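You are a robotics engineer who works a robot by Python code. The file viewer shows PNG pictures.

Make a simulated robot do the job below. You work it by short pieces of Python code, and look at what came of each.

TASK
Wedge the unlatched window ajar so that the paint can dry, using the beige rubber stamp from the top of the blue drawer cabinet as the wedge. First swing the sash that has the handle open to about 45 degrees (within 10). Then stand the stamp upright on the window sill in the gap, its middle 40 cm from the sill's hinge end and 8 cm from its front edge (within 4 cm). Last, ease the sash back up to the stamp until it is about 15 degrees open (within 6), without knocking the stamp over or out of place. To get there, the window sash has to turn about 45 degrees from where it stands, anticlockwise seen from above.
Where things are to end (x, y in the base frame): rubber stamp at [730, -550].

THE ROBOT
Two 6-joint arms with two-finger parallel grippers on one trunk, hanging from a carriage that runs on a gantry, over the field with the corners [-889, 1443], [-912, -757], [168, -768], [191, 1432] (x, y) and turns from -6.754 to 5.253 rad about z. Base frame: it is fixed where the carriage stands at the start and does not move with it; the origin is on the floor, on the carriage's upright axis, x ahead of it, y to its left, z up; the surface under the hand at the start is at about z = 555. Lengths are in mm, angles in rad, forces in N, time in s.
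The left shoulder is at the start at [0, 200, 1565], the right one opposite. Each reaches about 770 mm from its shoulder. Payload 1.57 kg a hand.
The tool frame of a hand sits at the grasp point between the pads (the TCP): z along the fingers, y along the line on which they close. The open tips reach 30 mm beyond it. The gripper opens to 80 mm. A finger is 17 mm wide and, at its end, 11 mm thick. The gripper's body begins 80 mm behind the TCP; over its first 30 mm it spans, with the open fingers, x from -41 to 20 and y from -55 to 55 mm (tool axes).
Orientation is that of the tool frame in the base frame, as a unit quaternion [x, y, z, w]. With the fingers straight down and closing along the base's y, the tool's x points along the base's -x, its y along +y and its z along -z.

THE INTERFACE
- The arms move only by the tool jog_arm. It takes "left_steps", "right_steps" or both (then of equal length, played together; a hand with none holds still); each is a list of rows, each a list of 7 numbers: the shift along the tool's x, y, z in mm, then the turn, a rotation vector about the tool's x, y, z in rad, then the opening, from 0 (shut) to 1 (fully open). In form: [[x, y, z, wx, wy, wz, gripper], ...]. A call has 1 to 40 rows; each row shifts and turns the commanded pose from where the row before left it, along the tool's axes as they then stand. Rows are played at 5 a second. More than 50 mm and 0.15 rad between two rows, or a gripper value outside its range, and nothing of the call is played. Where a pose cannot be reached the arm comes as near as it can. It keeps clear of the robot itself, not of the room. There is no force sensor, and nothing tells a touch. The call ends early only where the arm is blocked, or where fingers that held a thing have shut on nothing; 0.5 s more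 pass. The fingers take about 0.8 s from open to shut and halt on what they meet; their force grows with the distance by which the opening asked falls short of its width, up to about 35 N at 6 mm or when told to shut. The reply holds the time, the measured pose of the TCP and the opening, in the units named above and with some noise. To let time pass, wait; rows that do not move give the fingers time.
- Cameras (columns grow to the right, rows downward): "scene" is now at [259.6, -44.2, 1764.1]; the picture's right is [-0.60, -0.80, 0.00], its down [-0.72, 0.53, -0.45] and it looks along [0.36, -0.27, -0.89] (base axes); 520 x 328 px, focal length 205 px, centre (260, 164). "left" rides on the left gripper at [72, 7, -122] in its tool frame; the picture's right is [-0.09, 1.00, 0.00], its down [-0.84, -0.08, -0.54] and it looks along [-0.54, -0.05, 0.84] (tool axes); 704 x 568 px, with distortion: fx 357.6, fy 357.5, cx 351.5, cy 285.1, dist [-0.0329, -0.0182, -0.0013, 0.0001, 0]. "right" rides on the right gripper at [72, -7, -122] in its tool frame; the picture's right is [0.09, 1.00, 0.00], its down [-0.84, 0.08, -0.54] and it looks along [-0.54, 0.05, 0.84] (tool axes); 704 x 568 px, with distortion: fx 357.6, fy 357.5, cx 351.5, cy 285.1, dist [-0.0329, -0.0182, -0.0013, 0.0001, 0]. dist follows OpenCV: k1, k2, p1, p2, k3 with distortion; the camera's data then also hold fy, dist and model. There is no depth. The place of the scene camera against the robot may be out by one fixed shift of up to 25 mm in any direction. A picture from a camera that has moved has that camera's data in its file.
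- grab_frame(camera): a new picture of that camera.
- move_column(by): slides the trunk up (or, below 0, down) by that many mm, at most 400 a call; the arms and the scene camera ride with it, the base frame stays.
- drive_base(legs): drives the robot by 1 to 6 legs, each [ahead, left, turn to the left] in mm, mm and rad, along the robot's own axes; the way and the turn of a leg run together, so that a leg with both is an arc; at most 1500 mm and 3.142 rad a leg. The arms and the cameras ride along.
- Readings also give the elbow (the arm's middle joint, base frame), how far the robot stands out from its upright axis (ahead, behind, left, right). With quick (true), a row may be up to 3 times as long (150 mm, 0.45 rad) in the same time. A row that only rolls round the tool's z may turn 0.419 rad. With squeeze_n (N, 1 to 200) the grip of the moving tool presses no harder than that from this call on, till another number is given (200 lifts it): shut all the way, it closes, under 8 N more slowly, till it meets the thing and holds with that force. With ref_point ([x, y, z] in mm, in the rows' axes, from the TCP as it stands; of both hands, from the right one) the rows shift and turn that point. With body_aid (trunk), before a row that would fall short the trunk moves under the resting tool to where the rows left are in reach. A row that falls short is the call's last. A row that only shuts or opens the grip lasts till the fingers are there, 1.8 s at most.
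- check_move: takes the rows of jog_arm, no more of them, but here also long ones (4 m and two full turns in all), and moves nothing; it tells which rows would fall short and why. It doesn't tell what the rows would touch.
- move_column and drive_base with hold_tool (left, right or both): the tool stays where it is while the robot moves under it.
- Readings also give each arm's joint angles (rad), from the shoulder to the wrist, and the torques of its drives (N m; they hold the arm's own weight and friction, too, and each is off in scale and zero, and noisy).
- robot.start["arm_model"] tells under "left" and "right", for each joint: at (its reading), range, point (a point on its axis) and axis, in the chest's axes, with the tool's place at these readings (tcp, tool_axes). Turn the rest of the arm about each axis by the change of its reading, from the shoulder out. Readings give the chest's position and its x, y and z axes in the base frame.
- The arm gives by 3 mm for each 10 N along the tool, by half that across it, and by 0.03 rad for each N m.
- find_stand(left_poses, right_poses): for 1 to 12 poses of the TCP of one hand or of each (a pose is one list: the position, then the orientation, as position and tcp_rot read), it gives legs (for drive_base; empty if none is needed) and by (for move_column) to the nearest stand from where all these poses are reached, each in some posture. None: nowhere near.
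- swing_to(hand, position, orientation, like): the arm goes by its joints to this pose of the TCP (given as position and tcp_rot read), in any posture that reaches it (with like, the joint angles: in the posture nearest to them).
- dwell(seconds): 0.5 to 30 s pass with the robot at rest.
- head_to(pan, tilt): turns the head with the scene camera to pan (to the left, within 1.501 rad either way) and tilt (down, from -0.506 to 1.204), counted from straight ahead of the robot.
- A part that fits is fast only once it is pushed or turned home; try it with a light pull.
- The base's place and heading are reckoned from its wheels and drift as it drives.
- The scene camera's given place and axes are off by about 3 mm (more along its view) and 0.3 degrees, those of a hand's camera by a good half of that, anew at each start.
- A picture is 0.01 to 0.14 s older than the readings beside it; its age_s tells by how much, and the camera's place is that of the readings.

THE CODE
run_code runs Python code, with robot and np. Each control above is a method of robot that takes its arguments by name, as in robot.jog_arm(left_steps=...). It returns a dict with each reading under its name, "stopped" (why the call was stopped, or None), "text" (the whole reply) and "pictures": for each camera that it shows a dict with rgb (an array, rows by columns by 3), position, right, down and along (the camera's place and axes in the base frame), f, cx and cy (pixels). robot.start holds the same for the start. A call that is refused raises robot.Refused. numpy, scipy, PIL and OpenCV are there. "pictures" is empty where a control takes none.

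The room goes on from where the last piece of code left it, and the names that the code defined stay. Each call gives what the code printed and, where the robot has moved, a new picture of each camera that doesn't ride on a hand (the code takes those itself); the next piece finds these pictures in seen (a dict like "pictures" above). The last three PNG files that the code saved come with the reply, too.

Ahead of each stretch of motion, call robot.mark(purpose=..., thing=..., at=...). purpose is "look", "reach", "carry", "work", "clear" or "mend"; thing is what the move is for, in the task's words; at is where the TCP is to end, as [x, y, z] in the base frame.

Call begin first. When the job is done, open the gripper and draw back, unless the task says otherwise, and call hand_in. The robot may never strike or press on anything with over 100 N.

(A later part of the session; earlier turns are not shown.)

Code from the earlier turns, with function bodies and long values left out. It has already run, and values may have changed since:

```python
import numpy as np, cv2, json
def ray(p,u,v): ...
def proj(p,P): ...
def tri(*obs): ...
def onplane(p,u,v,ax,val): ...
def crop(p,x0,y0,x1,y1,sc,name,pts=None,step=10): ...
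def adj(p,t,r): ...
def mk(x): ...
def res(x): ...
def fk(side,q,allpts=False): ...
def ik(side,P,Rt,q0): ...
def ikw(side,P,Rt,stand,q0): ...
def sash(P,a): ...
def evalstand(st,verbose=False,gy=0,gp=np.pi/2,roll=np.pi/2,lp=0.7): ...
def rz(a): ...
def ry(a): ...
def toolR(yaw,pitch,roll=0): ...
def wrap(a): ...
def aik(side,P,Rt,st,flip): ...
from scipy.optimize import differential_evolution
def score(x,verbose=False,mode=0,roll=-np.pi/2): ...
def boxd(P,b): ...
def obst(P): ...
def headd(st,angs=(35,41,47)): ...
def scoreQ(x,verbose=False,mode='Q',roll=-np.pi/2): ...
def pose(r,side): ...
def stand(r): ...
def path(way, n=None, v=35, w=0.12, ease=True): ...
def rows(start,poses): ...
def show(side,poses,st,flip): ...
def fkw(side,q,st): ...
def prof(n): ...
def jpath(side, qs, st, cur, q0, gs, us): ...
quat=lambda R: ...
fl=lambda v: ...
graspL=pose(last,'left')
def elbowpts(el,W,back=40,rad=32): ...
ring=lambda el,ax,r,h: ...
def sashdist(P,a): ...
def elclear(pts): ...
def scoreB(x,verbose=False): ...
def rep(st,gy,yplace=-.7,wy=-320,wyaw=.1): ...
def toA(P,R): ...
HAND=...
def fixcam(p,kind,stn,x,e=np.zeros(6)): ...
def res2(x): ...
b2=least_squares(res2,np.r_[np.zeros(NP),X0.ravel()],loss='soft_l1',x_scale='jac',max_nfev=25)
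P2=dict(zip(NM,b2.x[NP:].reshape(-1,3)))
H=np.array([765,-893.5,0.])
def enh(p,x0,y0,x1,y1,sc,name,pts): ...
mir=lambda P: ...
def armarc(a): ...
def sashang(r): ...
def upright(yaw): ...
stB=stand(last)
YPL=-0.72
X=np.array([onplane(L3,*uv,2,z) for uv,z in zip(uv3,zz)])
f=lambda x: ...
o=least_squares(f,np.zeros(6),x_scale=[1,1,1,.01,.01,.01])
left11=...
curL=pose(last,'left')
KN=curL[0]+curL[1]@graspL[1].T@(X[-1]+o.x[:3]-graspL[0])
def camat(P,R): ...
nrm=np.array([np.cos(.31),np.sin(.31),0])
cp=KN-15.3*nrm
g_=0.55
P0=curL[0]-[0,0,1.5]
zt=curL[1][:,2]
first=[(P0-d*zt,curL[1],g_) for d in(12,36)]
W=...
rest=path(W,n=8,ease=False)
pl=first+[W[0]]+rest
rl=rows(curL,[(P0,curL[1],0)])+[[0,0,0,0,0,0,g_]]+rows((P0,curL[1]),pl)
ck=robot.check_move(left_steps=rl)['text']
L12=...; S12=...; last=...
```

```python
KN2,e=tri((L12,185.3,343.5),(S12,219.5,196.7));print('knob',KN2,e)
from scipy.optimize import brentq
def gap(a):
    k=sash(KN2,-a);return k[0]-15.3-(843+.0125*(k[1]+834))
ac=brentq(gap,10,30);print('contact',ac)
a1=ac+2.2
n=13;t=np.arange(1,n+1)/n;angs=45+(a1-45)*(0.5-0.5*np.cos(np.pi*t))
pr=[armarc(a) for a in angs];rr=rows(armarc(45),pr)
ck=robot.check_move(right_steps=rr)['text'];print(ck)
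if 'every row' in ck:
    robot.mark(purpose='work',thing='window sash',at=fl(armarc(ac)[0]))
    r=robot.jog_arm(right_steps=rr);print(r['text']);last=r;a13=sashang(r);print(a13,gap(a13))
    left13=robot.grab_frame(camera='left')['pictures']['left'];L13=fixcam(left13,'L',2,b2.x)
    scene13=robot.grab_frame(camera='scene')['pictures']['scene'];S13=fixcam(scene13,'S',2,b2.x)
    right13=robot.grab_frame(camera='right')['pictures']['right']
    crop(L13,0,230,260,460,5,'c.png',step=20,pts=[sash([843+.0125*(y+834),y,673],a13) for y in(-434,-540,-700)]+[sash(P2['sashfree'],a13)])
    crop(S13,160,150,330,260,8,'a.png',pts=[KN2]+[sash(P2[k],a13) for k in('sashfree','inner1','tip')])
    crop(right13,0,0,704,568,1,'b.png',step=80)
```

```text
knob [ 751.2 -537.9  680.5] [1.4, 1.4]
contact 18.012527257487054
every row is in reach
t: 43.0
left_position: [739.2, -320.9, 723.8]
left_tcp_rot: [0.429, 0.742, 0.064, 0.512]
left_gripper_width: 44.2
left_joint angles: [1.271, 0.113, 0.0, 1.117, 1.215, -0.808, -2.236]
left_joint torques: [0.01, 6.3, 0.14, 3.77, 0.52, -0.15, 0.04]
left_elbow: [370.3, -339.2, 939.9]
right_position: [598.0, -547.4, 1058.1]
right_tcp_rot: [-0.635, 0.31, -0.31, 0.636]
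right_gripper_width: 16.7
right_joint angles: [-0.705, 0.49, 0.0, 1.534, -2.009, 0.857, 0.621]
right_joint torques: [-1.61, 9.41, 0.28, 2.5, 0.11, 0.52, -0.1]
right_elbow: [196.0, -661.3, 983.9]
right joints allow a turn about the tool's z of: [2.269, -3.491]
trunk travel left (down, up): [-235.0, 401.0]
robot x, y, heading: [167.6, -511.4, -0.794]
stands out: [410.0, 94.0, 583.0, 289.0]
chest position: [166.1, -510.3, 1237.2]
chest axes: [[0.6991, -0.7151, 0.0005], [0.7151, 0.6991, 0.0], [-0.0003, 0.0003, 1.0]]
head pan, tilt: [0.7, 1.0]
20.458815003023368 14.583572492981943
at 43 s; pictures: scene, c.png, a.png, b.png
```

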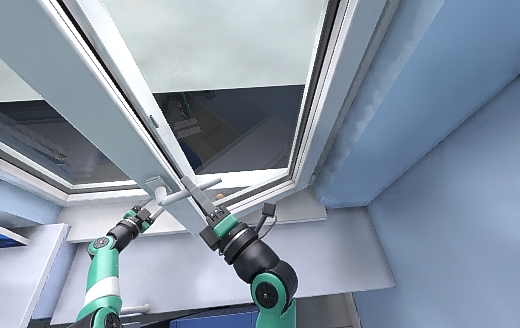

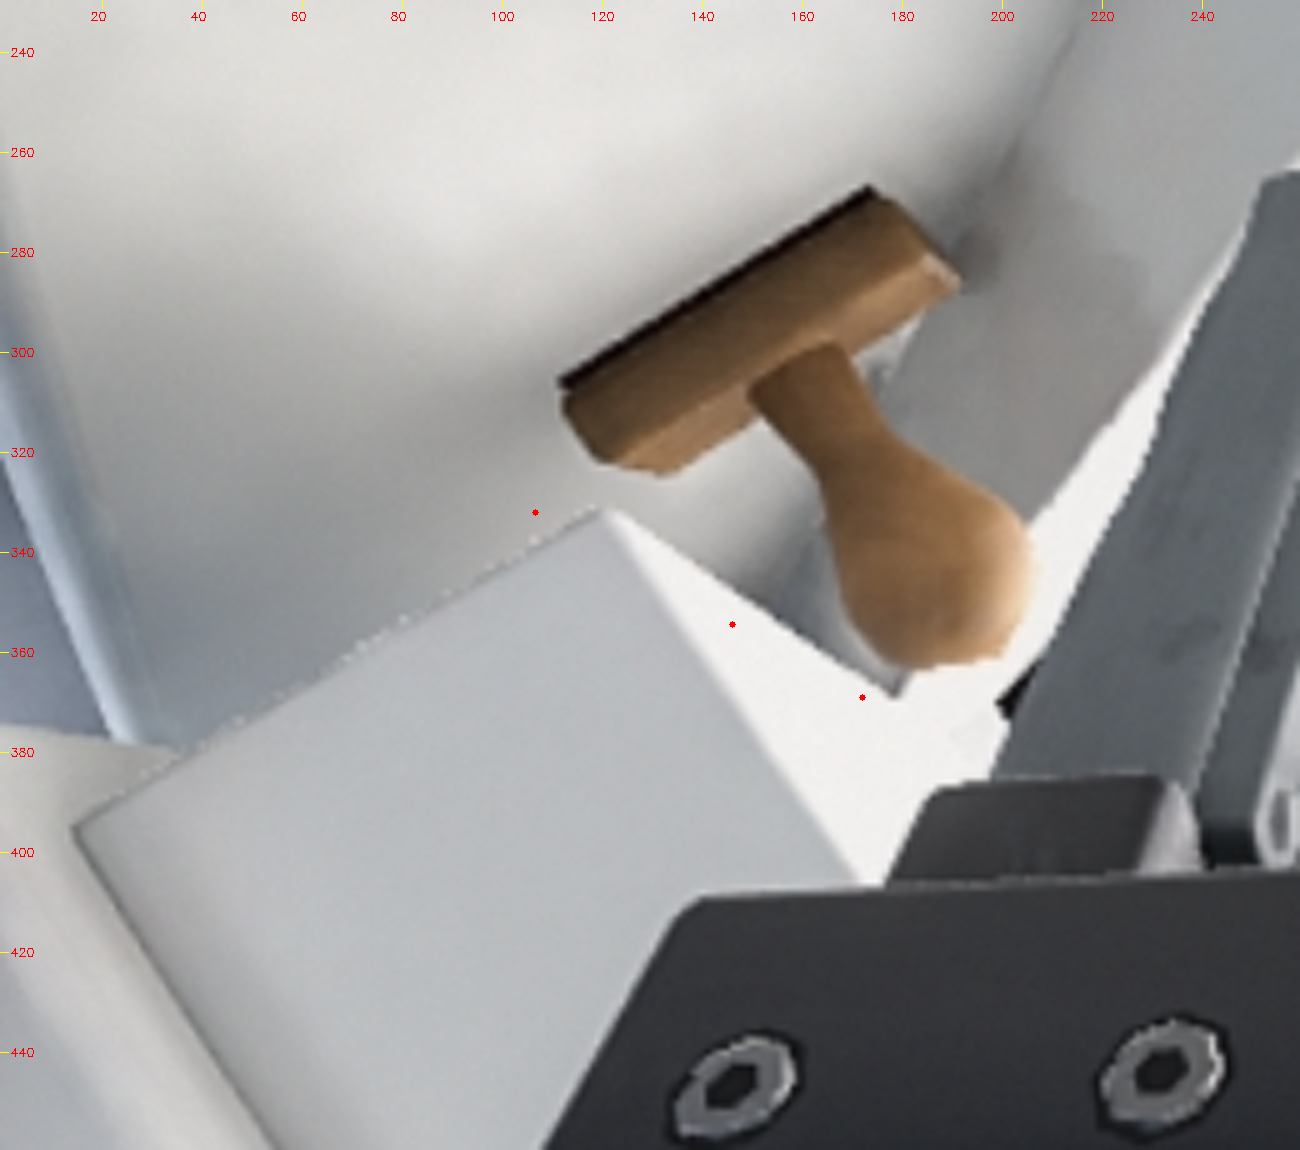

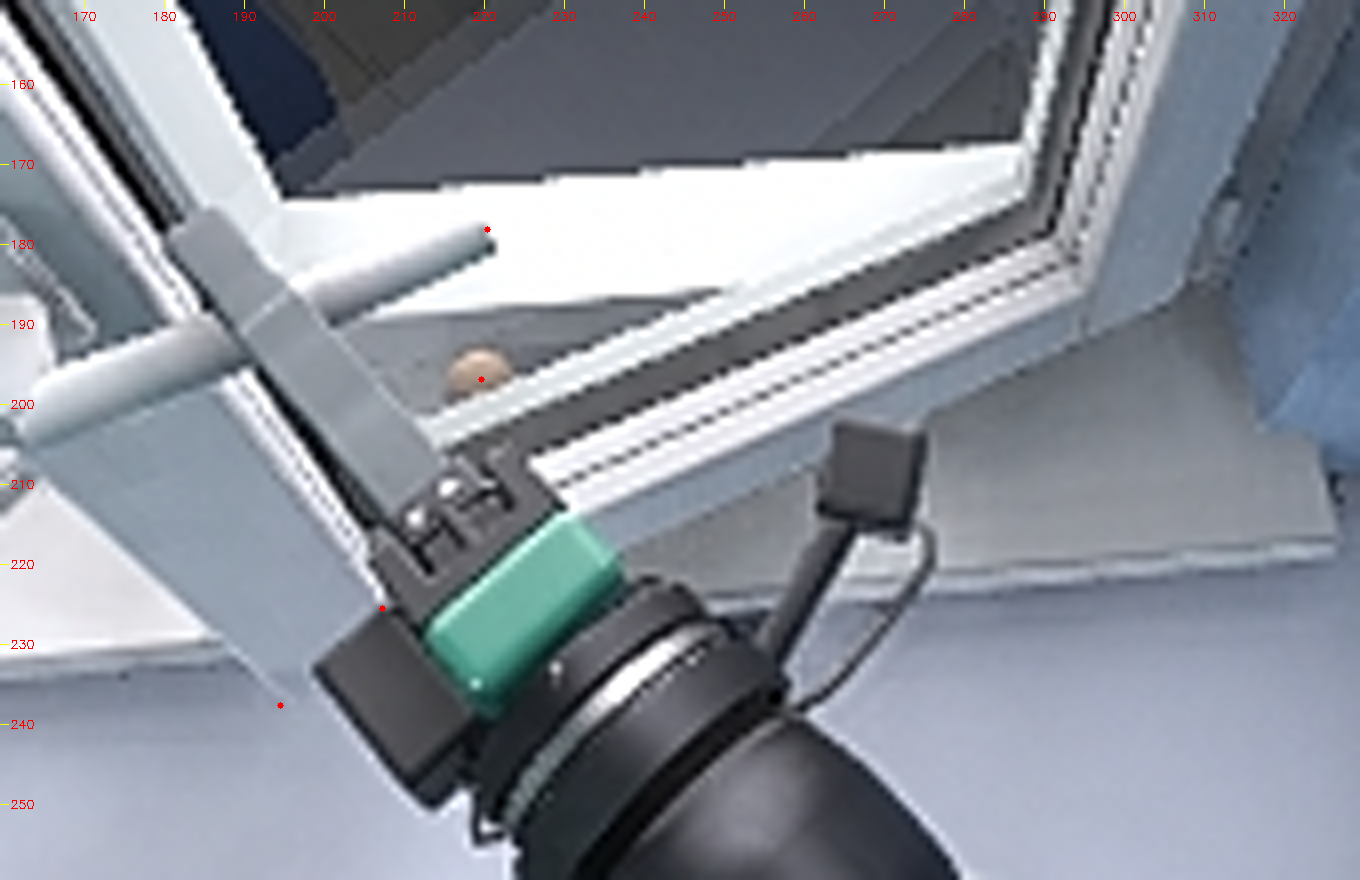

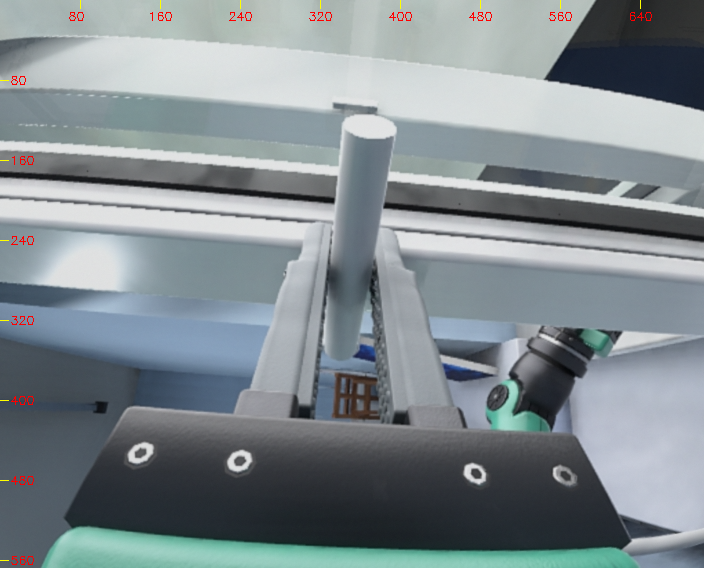

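```python
def insash(p,u,v,a,y):
    o,d=ray(p,u,v);o=sash(o,-a);d=rz(np.radians(-a))@d;return o+d*(y-o[1])/d[1]
def measure(L,a,corner,knob):
    ky=sash(KN2,-a)[1];c=insash(L,*corner,a,-435);k=insash(L,*knob,a,ky)
    return c.round(1),k.round(1),k[0]-15.3-(c[0]+.0105*(ky+435))
print(measure(L13,a13,(122,330.3),(186.3,343.8)))
for uv in[(150,349),(179,368.5)]: print([sash(onplane(L13,*uv,2,z),-a13).round(1) for z in(672,674)])
print('cam',sash(L13['position'],-a13))
print('rail',[sash(onplane(S13,*uv,2,721),-a13).round(1) for uv in[(213,201.3),(250,186.2)]])
print('knob width',insash(L13,168,353,a13,sash(KN2,-a13)[1]),insash(L13,204,333.5,a13,sash(KN2,-a13)[1]))
```

```text
(array([ 854.2, -435. ,  676.1]), array([ 875. , -555.5,  680.8]), np.float64(6.719750647867727))
[array([ 851.6, -535.5,  672. ]), array([ 852.5, -525.6,  674. ])]
[array([ 848.9, -742.6,  672. ]), array([ 849.8, -726.2,  674. ])]
cam [ 877.88172301 -222.95117483  735.52572308]
rail [array([ 851.3, -527.1,  721. ]), array([ 847.2, -675.8,  721. ])]
knob width [ 859.3141846  -555.50636982  678.88884474] [ 891.31272787 -555.50636982  681.59328003]
at 43 s; pictures: none, as the robot has not moved
```

```python
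a2=a1-1.1
pr=[armarc(a1+(a2-a1)*u) for u in(.4,.8,1)]
robot.mark(purpose='work',thing='window sash',at=fl(pr[-1][0]))
r=robot.jog_arm(right_steps=rows(armarc(a1),pr));print(r['text']);last=r;a14=sashang(r);print(a14)
left14=robot.grab_frame(camera='left')['pictures']['left'];L14=fixcam(left14,'L',2,b2.x)
crop(L14,0,230,260,460,5,'c.png',step=20)
```

```text
t: 44.0
left_position: [740.4, -321.6, 723.3]
left_tcp_rot: [0.429, 0.742, 0.064, 0.512]
left_gripper_width: 44.2
left_joint angles: [1.271, 0.113, 0.0, 1.117, 1.215, -0.808, -2.236]
left_joint torques: [0.1, 5.91, 0.15, 3.81, 0.58, -0.1, 0.02]
left_elbow: [370.3, -339.2, 939.9]
right_position: [605.9, -544.2, 1057.8]
right_tcp_rot: [-0.631, 0.316, -0.318, 0.633]
right_gripper_width: 16.7
right_joint angles: [-0.724, 0.503, 0.0, 1.51, -2.028, 0.819, 0.625]
right_joint torques: [-2.31, 9.56, 0.0, 2.51, 0.14, 0.46, 0.04]
right_elbow: [198.0, -661.2, 985.9]
right joints allow a turn about the tool's z of: [2.269, -3.491]
trunk travel left (down, up): [-235.0, 401.0]
robot x, y, heading: [167.6, -511.4, -0.794]
stands out: [410.0, 94.0, 583.0, 289.0]
chest position: [166.1, -510.5, 1237.2]
chest axes: [[0.6991, -0.7151, 0.0006], [0.7151, 0.6991, -0.0002], [-0.0003, 0.0005, 1.0]]
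head pan, tilt: [0.7, 1.0]
19.18902885775995
at 44 s; pictures: scene, c.png
```

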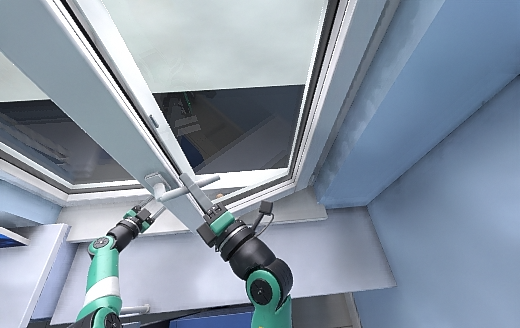

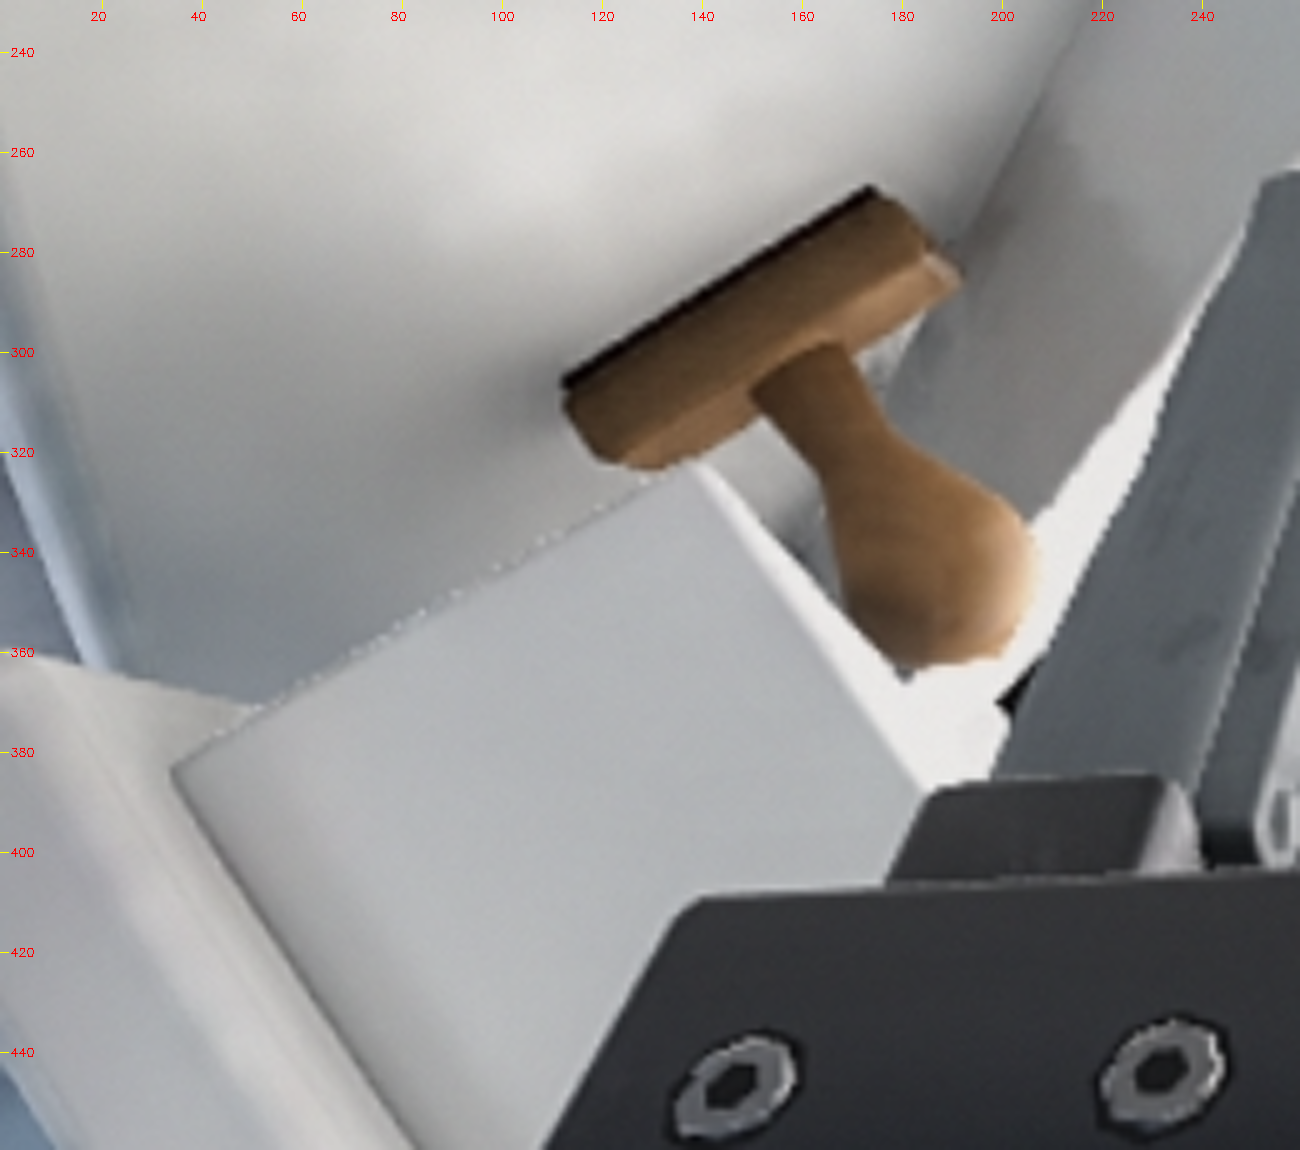

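```python
curL=pose(last,'left');curR=pose(last,'right');n=9
pl=path([(*curL,.55),([705,-310,815],toolR(-.08,1.16,.45),.75),([660,-285,890],toolR(.2,1.27,.3),1)],n=n)
pr=path([(*curR,.7),(curR[0]-115*curR[1][:,2],curR[1],1)],n=n)
def foreclear(p2):
    el,W=p2[1],p2[2];c=np.mean(elbowpts(el,W,0),0);return min(obst(c+(W-c)*t) for t in np.linspace(0,1,15))-38
cl=[]
for p,R,g in pl:
    q,m,sl,p2=aik('left',p,R,stB,False);cl.append(min(elclear(p2),foreclear(p2)));print(round(m,2),round(elclear(p2)),round(foreclear(p2)),round(min(obst(p+R@np.array(h)) for h in HAND)),round(max((p+R@[x,y*(g*40+11),30])[0] for x in(-9,9) for y in(-1,1))))
rl=[[0,0,0,0,0,0,.55]]+rows(curL,pl);rr=[[0,0,0,0,0,0,.7]]+rows(curR,pr)
ck=robot.check_move(left_steps=rl,right_steps=rr)['text'];print(ck)
if 'every row' in ck and min(cl)>15:
    robot.mark(purpose='clear',thing='window sash handle',at=fl(pr[-1][0]))
    r=robot.jog_arm(left_steps=rl,right_steps=rr);print(r['text']);last=r
    left15=robot.grab_frame(camera='left')['pictures']['left'];right15=robot.grab_frame(camera='right')['pictures']['right']
    scene15=robot.grab_frame(camera='scene')['pictures']['scene'];S15=fixcam(scene15,'S',2,b2.x)
    crop(S15,140,150,330,260,7,'a.png',pts=[KN2]+[sash(P2[k],19) for k in('sashfree','inner1','tip')])
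    crop(fixcam(right15,'R',2,b2.x),0,0,704,568,1,'b.png',step=80,pts=[sash(P2['tip'],19)])
```

```text
0.17 37 11 132 782
0.21 40 9 126 777
0.26 45 10 114 767
0.31 55 15 97 756
0.35 67 24 87 743
0.41 82 32 80 727
0.45 96 43 82 709
0.43 107 53 85 700
0.4 112 57 85 696
every row is in reach
at 44 s; pictures: scene
```

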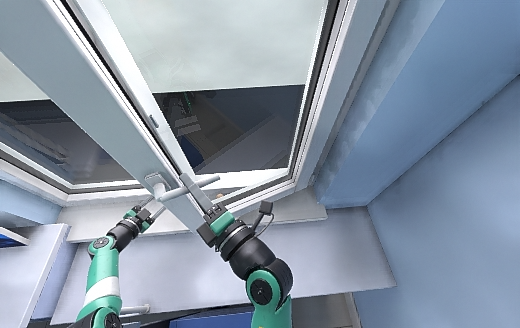

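```python
pl=path([(*curL,.55),([728,-322,765],toolR(-.06,1.14,.52),.7),([660,-285,890],toolR(.2,1.27,.35),1)],n=n)
c0=foreclear(aik('left',*curL,stB,False)[3]);print(c0);cl=[]
for p,R,g in pl:
    q,m,sl,p2=aik('left',p,R,stB,False);cl.append(min(elclear(p2),foreclear(p2)));print(round(m,2),round(elclear(p2)),round(foreclear(p2)),round(min(sashdist(p+R@np.array(h),19) for h in HAND)),round(max((p+R@[x,y*(g*40+11),30])[0] for x in(-9,9) for y in(-1,1))))
rl=[[0,0,0,0,0,0,.55]]+rows(curL,pl)
ck=robot.check_move(left_steps=rl,right_steps=rr)['text'];print(ck,max(np.linalg.norm(x[3:6]) for x in rl))
if 'every row' in ck and min(cl)>=c0:
    robot.mark(purpose='clear',thing='window sash handle',at=fl(pr[-1][0]))
    r=robot.jog_arm(left_steps=rl,right_steps=rr);print(r['text']);last=r
    left15=robot.grab_frame(camera='left')['pictures']['left'];right15=robot.grab_frame(camera='right')['pictures']['right']
    scene15=robot.grab_frame(camera='scene')['pictures']['scene'];S15=fixcam(scene15,'S',2,b2.x)
    crop(S15,140,150,330,260,7,'a.png',pts=[KN2]+[sash(P2[k],19) for k in('sashfree','inner1','tip')])
    crop(fixcam(right15,'R',2,b2.x),0,0,704,568,1,'b.png',step=80,pts=[sash(P2['tip'],19)])
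```

```text
13.966243465250422
0.2 38 12 64 785
0.29 39 10 56 783
0.42 43 11 47 778
0.53 48 16 40 770
0.59 56 20 39 759
0.59 70 26 46 741
0.55 88 36 58 717
0.47 104 50 70 703
0.4 112 57 76 696
every row is in reach 0.12790650940111056
at 44 s; pictures: scene
```

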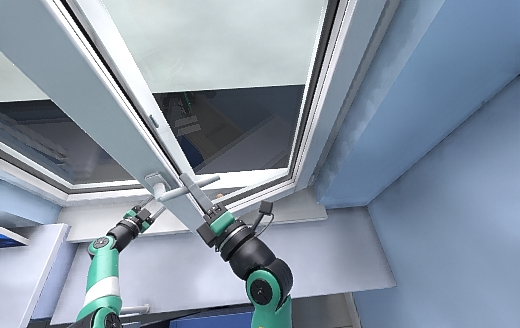

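```python
END=([660,-285,890],toolR(.2,1.27,.35),1)
def mkpl(x): return path([(*curL,.55),(x[:3],toolR(*x[3:6]),.55),END],n=10)
def clear(x,v=False):
    s_=[]
    for p,R,g in mkpl(x):
        q,m,sl,p2=aik('left',p,R,stB,False);tips=[p+R@[a,b*(g*40+11),30] for a in(-9,9) for b in(-1,1)]
        row=[foreclear(p2)-c0,(min(sashdist(p+R@np.array(h),19) for h in HAND[:8]+HAND[-4:])-32)/3,785-max(t[0] for t in tips),min(t[2] for t in tips)-650,(m-.08)*50,sl-15];s_.append(min(row))
        if v: print(p.round(),np.round(row,1))
    return -min(s_)
rs=differential_evolution(clear,[(715,750),(-360,-310),(700,790),(-.35,.2),(.8,1.3),(.45,.65)],maxiter=12,popsize=5,seed=0,polish=False);print(rs.x.round(2),rs.fun);clear(rs.x,True)
pl=mkpl(rs.x);pr=path([(*curR,.7),(curR[0]-115*curR[1][:,2],curR[1],1)],n=10)
rl=[[0,0,0,0,0,0,.55]]+rows(curL,pl);rr=[[0,0,0,0,0,0,.7]]+rows(curR,pr)
print(robot.check_move(left_steps=rl,right_steps=rr)['text'],max(np.linalg.norm(x[3:6]) for x in rl),max(np.linalg.norm(x[:3]) for x in rl))
```

```text
[ 727.6  -337.36  708.65   -0.35    0.81    0.57] -0.8439864867740283
[ 739. -326.  718.] [ 0.8 10.   1.7 29.9  5.  36.5]
[ 735. -333.  711.] [ 3.6  6.5  5.3 22.5  5.9 46.2]
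[ 728. -337.  709.] [ 8.1  3.3 12.1 19.5  3.  59.8]
[ 720. -336.  713.] [ 4.1  2.5 19.5 23.7  8.6 68.3]
[ 711. -333.  728.] [ 1.4  2.4 29.4 38.9 14.  82.4]
[ 701. -327.  754.] [  2.4   3.4  42.1  64.5  18.3 103.1]
[ 689. -318.  788.] [  8.2   5.5  57.4 100.3  21.2 130.6]
[ 676. -305.  832.] [ 20.3   9.   75.5 145.8  21.9 165.1]
[ 665. -292.  870.] [ 35.1  12.7  86.4 185.9  19.5 195.3]
[ 660. -285.  890.] [ 43.4  14.7  89.4 206.3  15.9 210.7]
every row is in reach 0.137007679385664 47.535998558753555
at 44 s; pictures: scene
```

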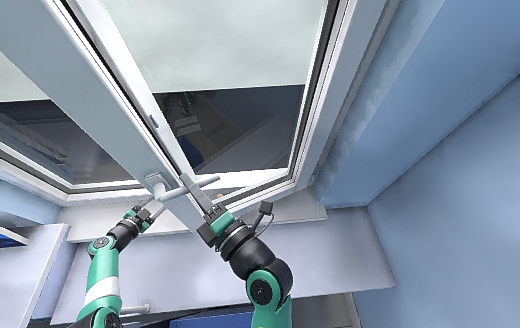

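```python
robot.mark(purpose='clear',thing='window sash handle',at=fl(pr[-1][0]))
r=robot.jog_arm(left_steps=rl,right_steps=rr);print(r['text']);last=r
left15=robot.grab_frame(camera='left')['pictures']['left'];right15=robot.grab_frame(camera='right')['pictures']['right']
scene15=robot.grab_frame(camera='scene')['pictures']['scene'];S15=fixcam(scene15,'S',2,b2.x)
crop(S15,140,150,330,260,7,'a.png',pts=[KN2]+[sash(P2[k],19) for k in('sashfree','inner1','tip')])
crop(fixcam(right15,'R',2,b2.x),0,0,704,568,1,'b.png',step=80,pts=[sash(P2['tip'],19)])
crop(left15,0,0,704,568,1,'c.png',step=80)
```

```text
t: 48.0
left_position: [661.0, -282.1, 891.2]
left_tcp_rot: [0.062, 0.802, 0.16, 0.572]
left_gripper_width: 78.5
left_joint angles: [1.114, -0.407, 0.0, 2.169, 0.243, -0.504, -0.6]
left_joint torques: [-0.49, 1.8, 0.02, 4.33, 0.01, 0.94, 0.08]
left_elbow: [225.4, -397.8, 944.6]
right_position: [515.0, -612.6, 1057.9]
right_tcp_rot: [0.634, -0.315, 0.315, -0.632]
right_gripper_width: 79.3
right_joint angles: [-0.49, 0.271, 0.0, 1.901, -1.955, 1.075, 0.7]
right_joint torques: [-0.52, 9.4, 0.05, 4.33, 0.51, -0.68, 0.04]
right_elbow: [131.1, -683.1, 949.4]
left joints allow a turn about the tool's z of: [2.443, -3.491]
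right joints allow a turn about the tool's z of: [2.269, -3.665]
trunk travel left (down, up): [-235.0, 401.0]
robot x, y, heading: [167.6, -511.4, -0.794]
stands out: [395.0, 100.0, 567.0, 285.0]
chest position: [166.7, -510.6, 1237.0]
chest axes: [[0.6991, -0.715, 0.0], [0.715, 0.6991, 0.0], [0.0, 0.0, 1.0]]
head pan, tilt: [0.7, 1.0]
at 48 s; pictures: scene, a.png, b.png, c.png
```

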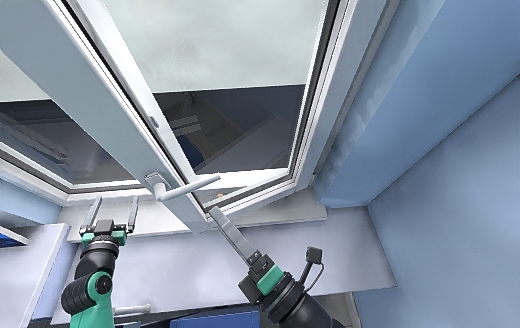

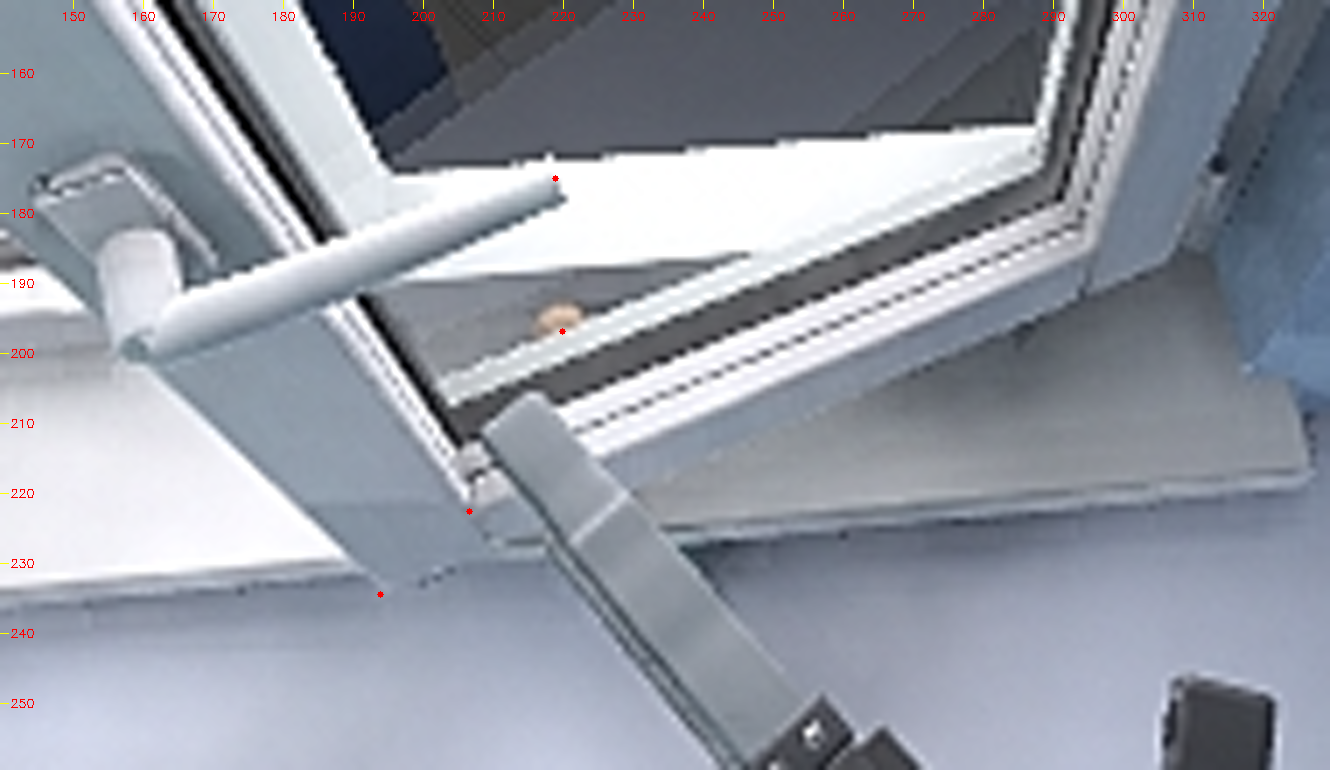

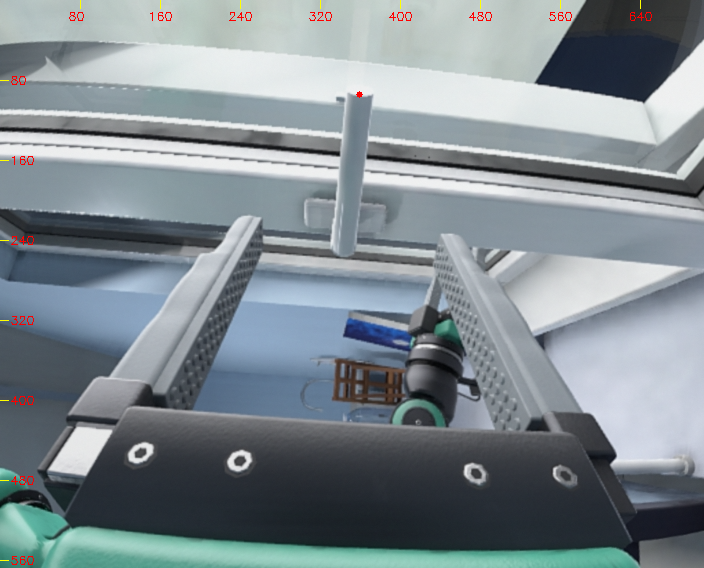

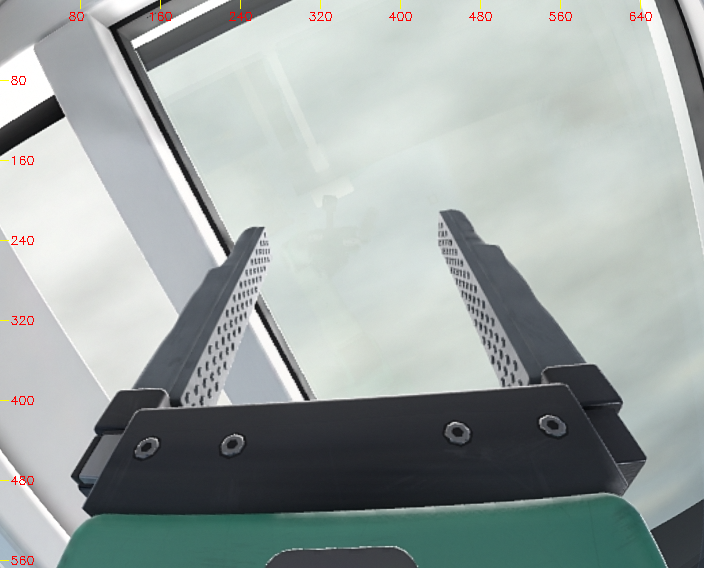

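Request:
hand_in()

```text
Handed in.
```

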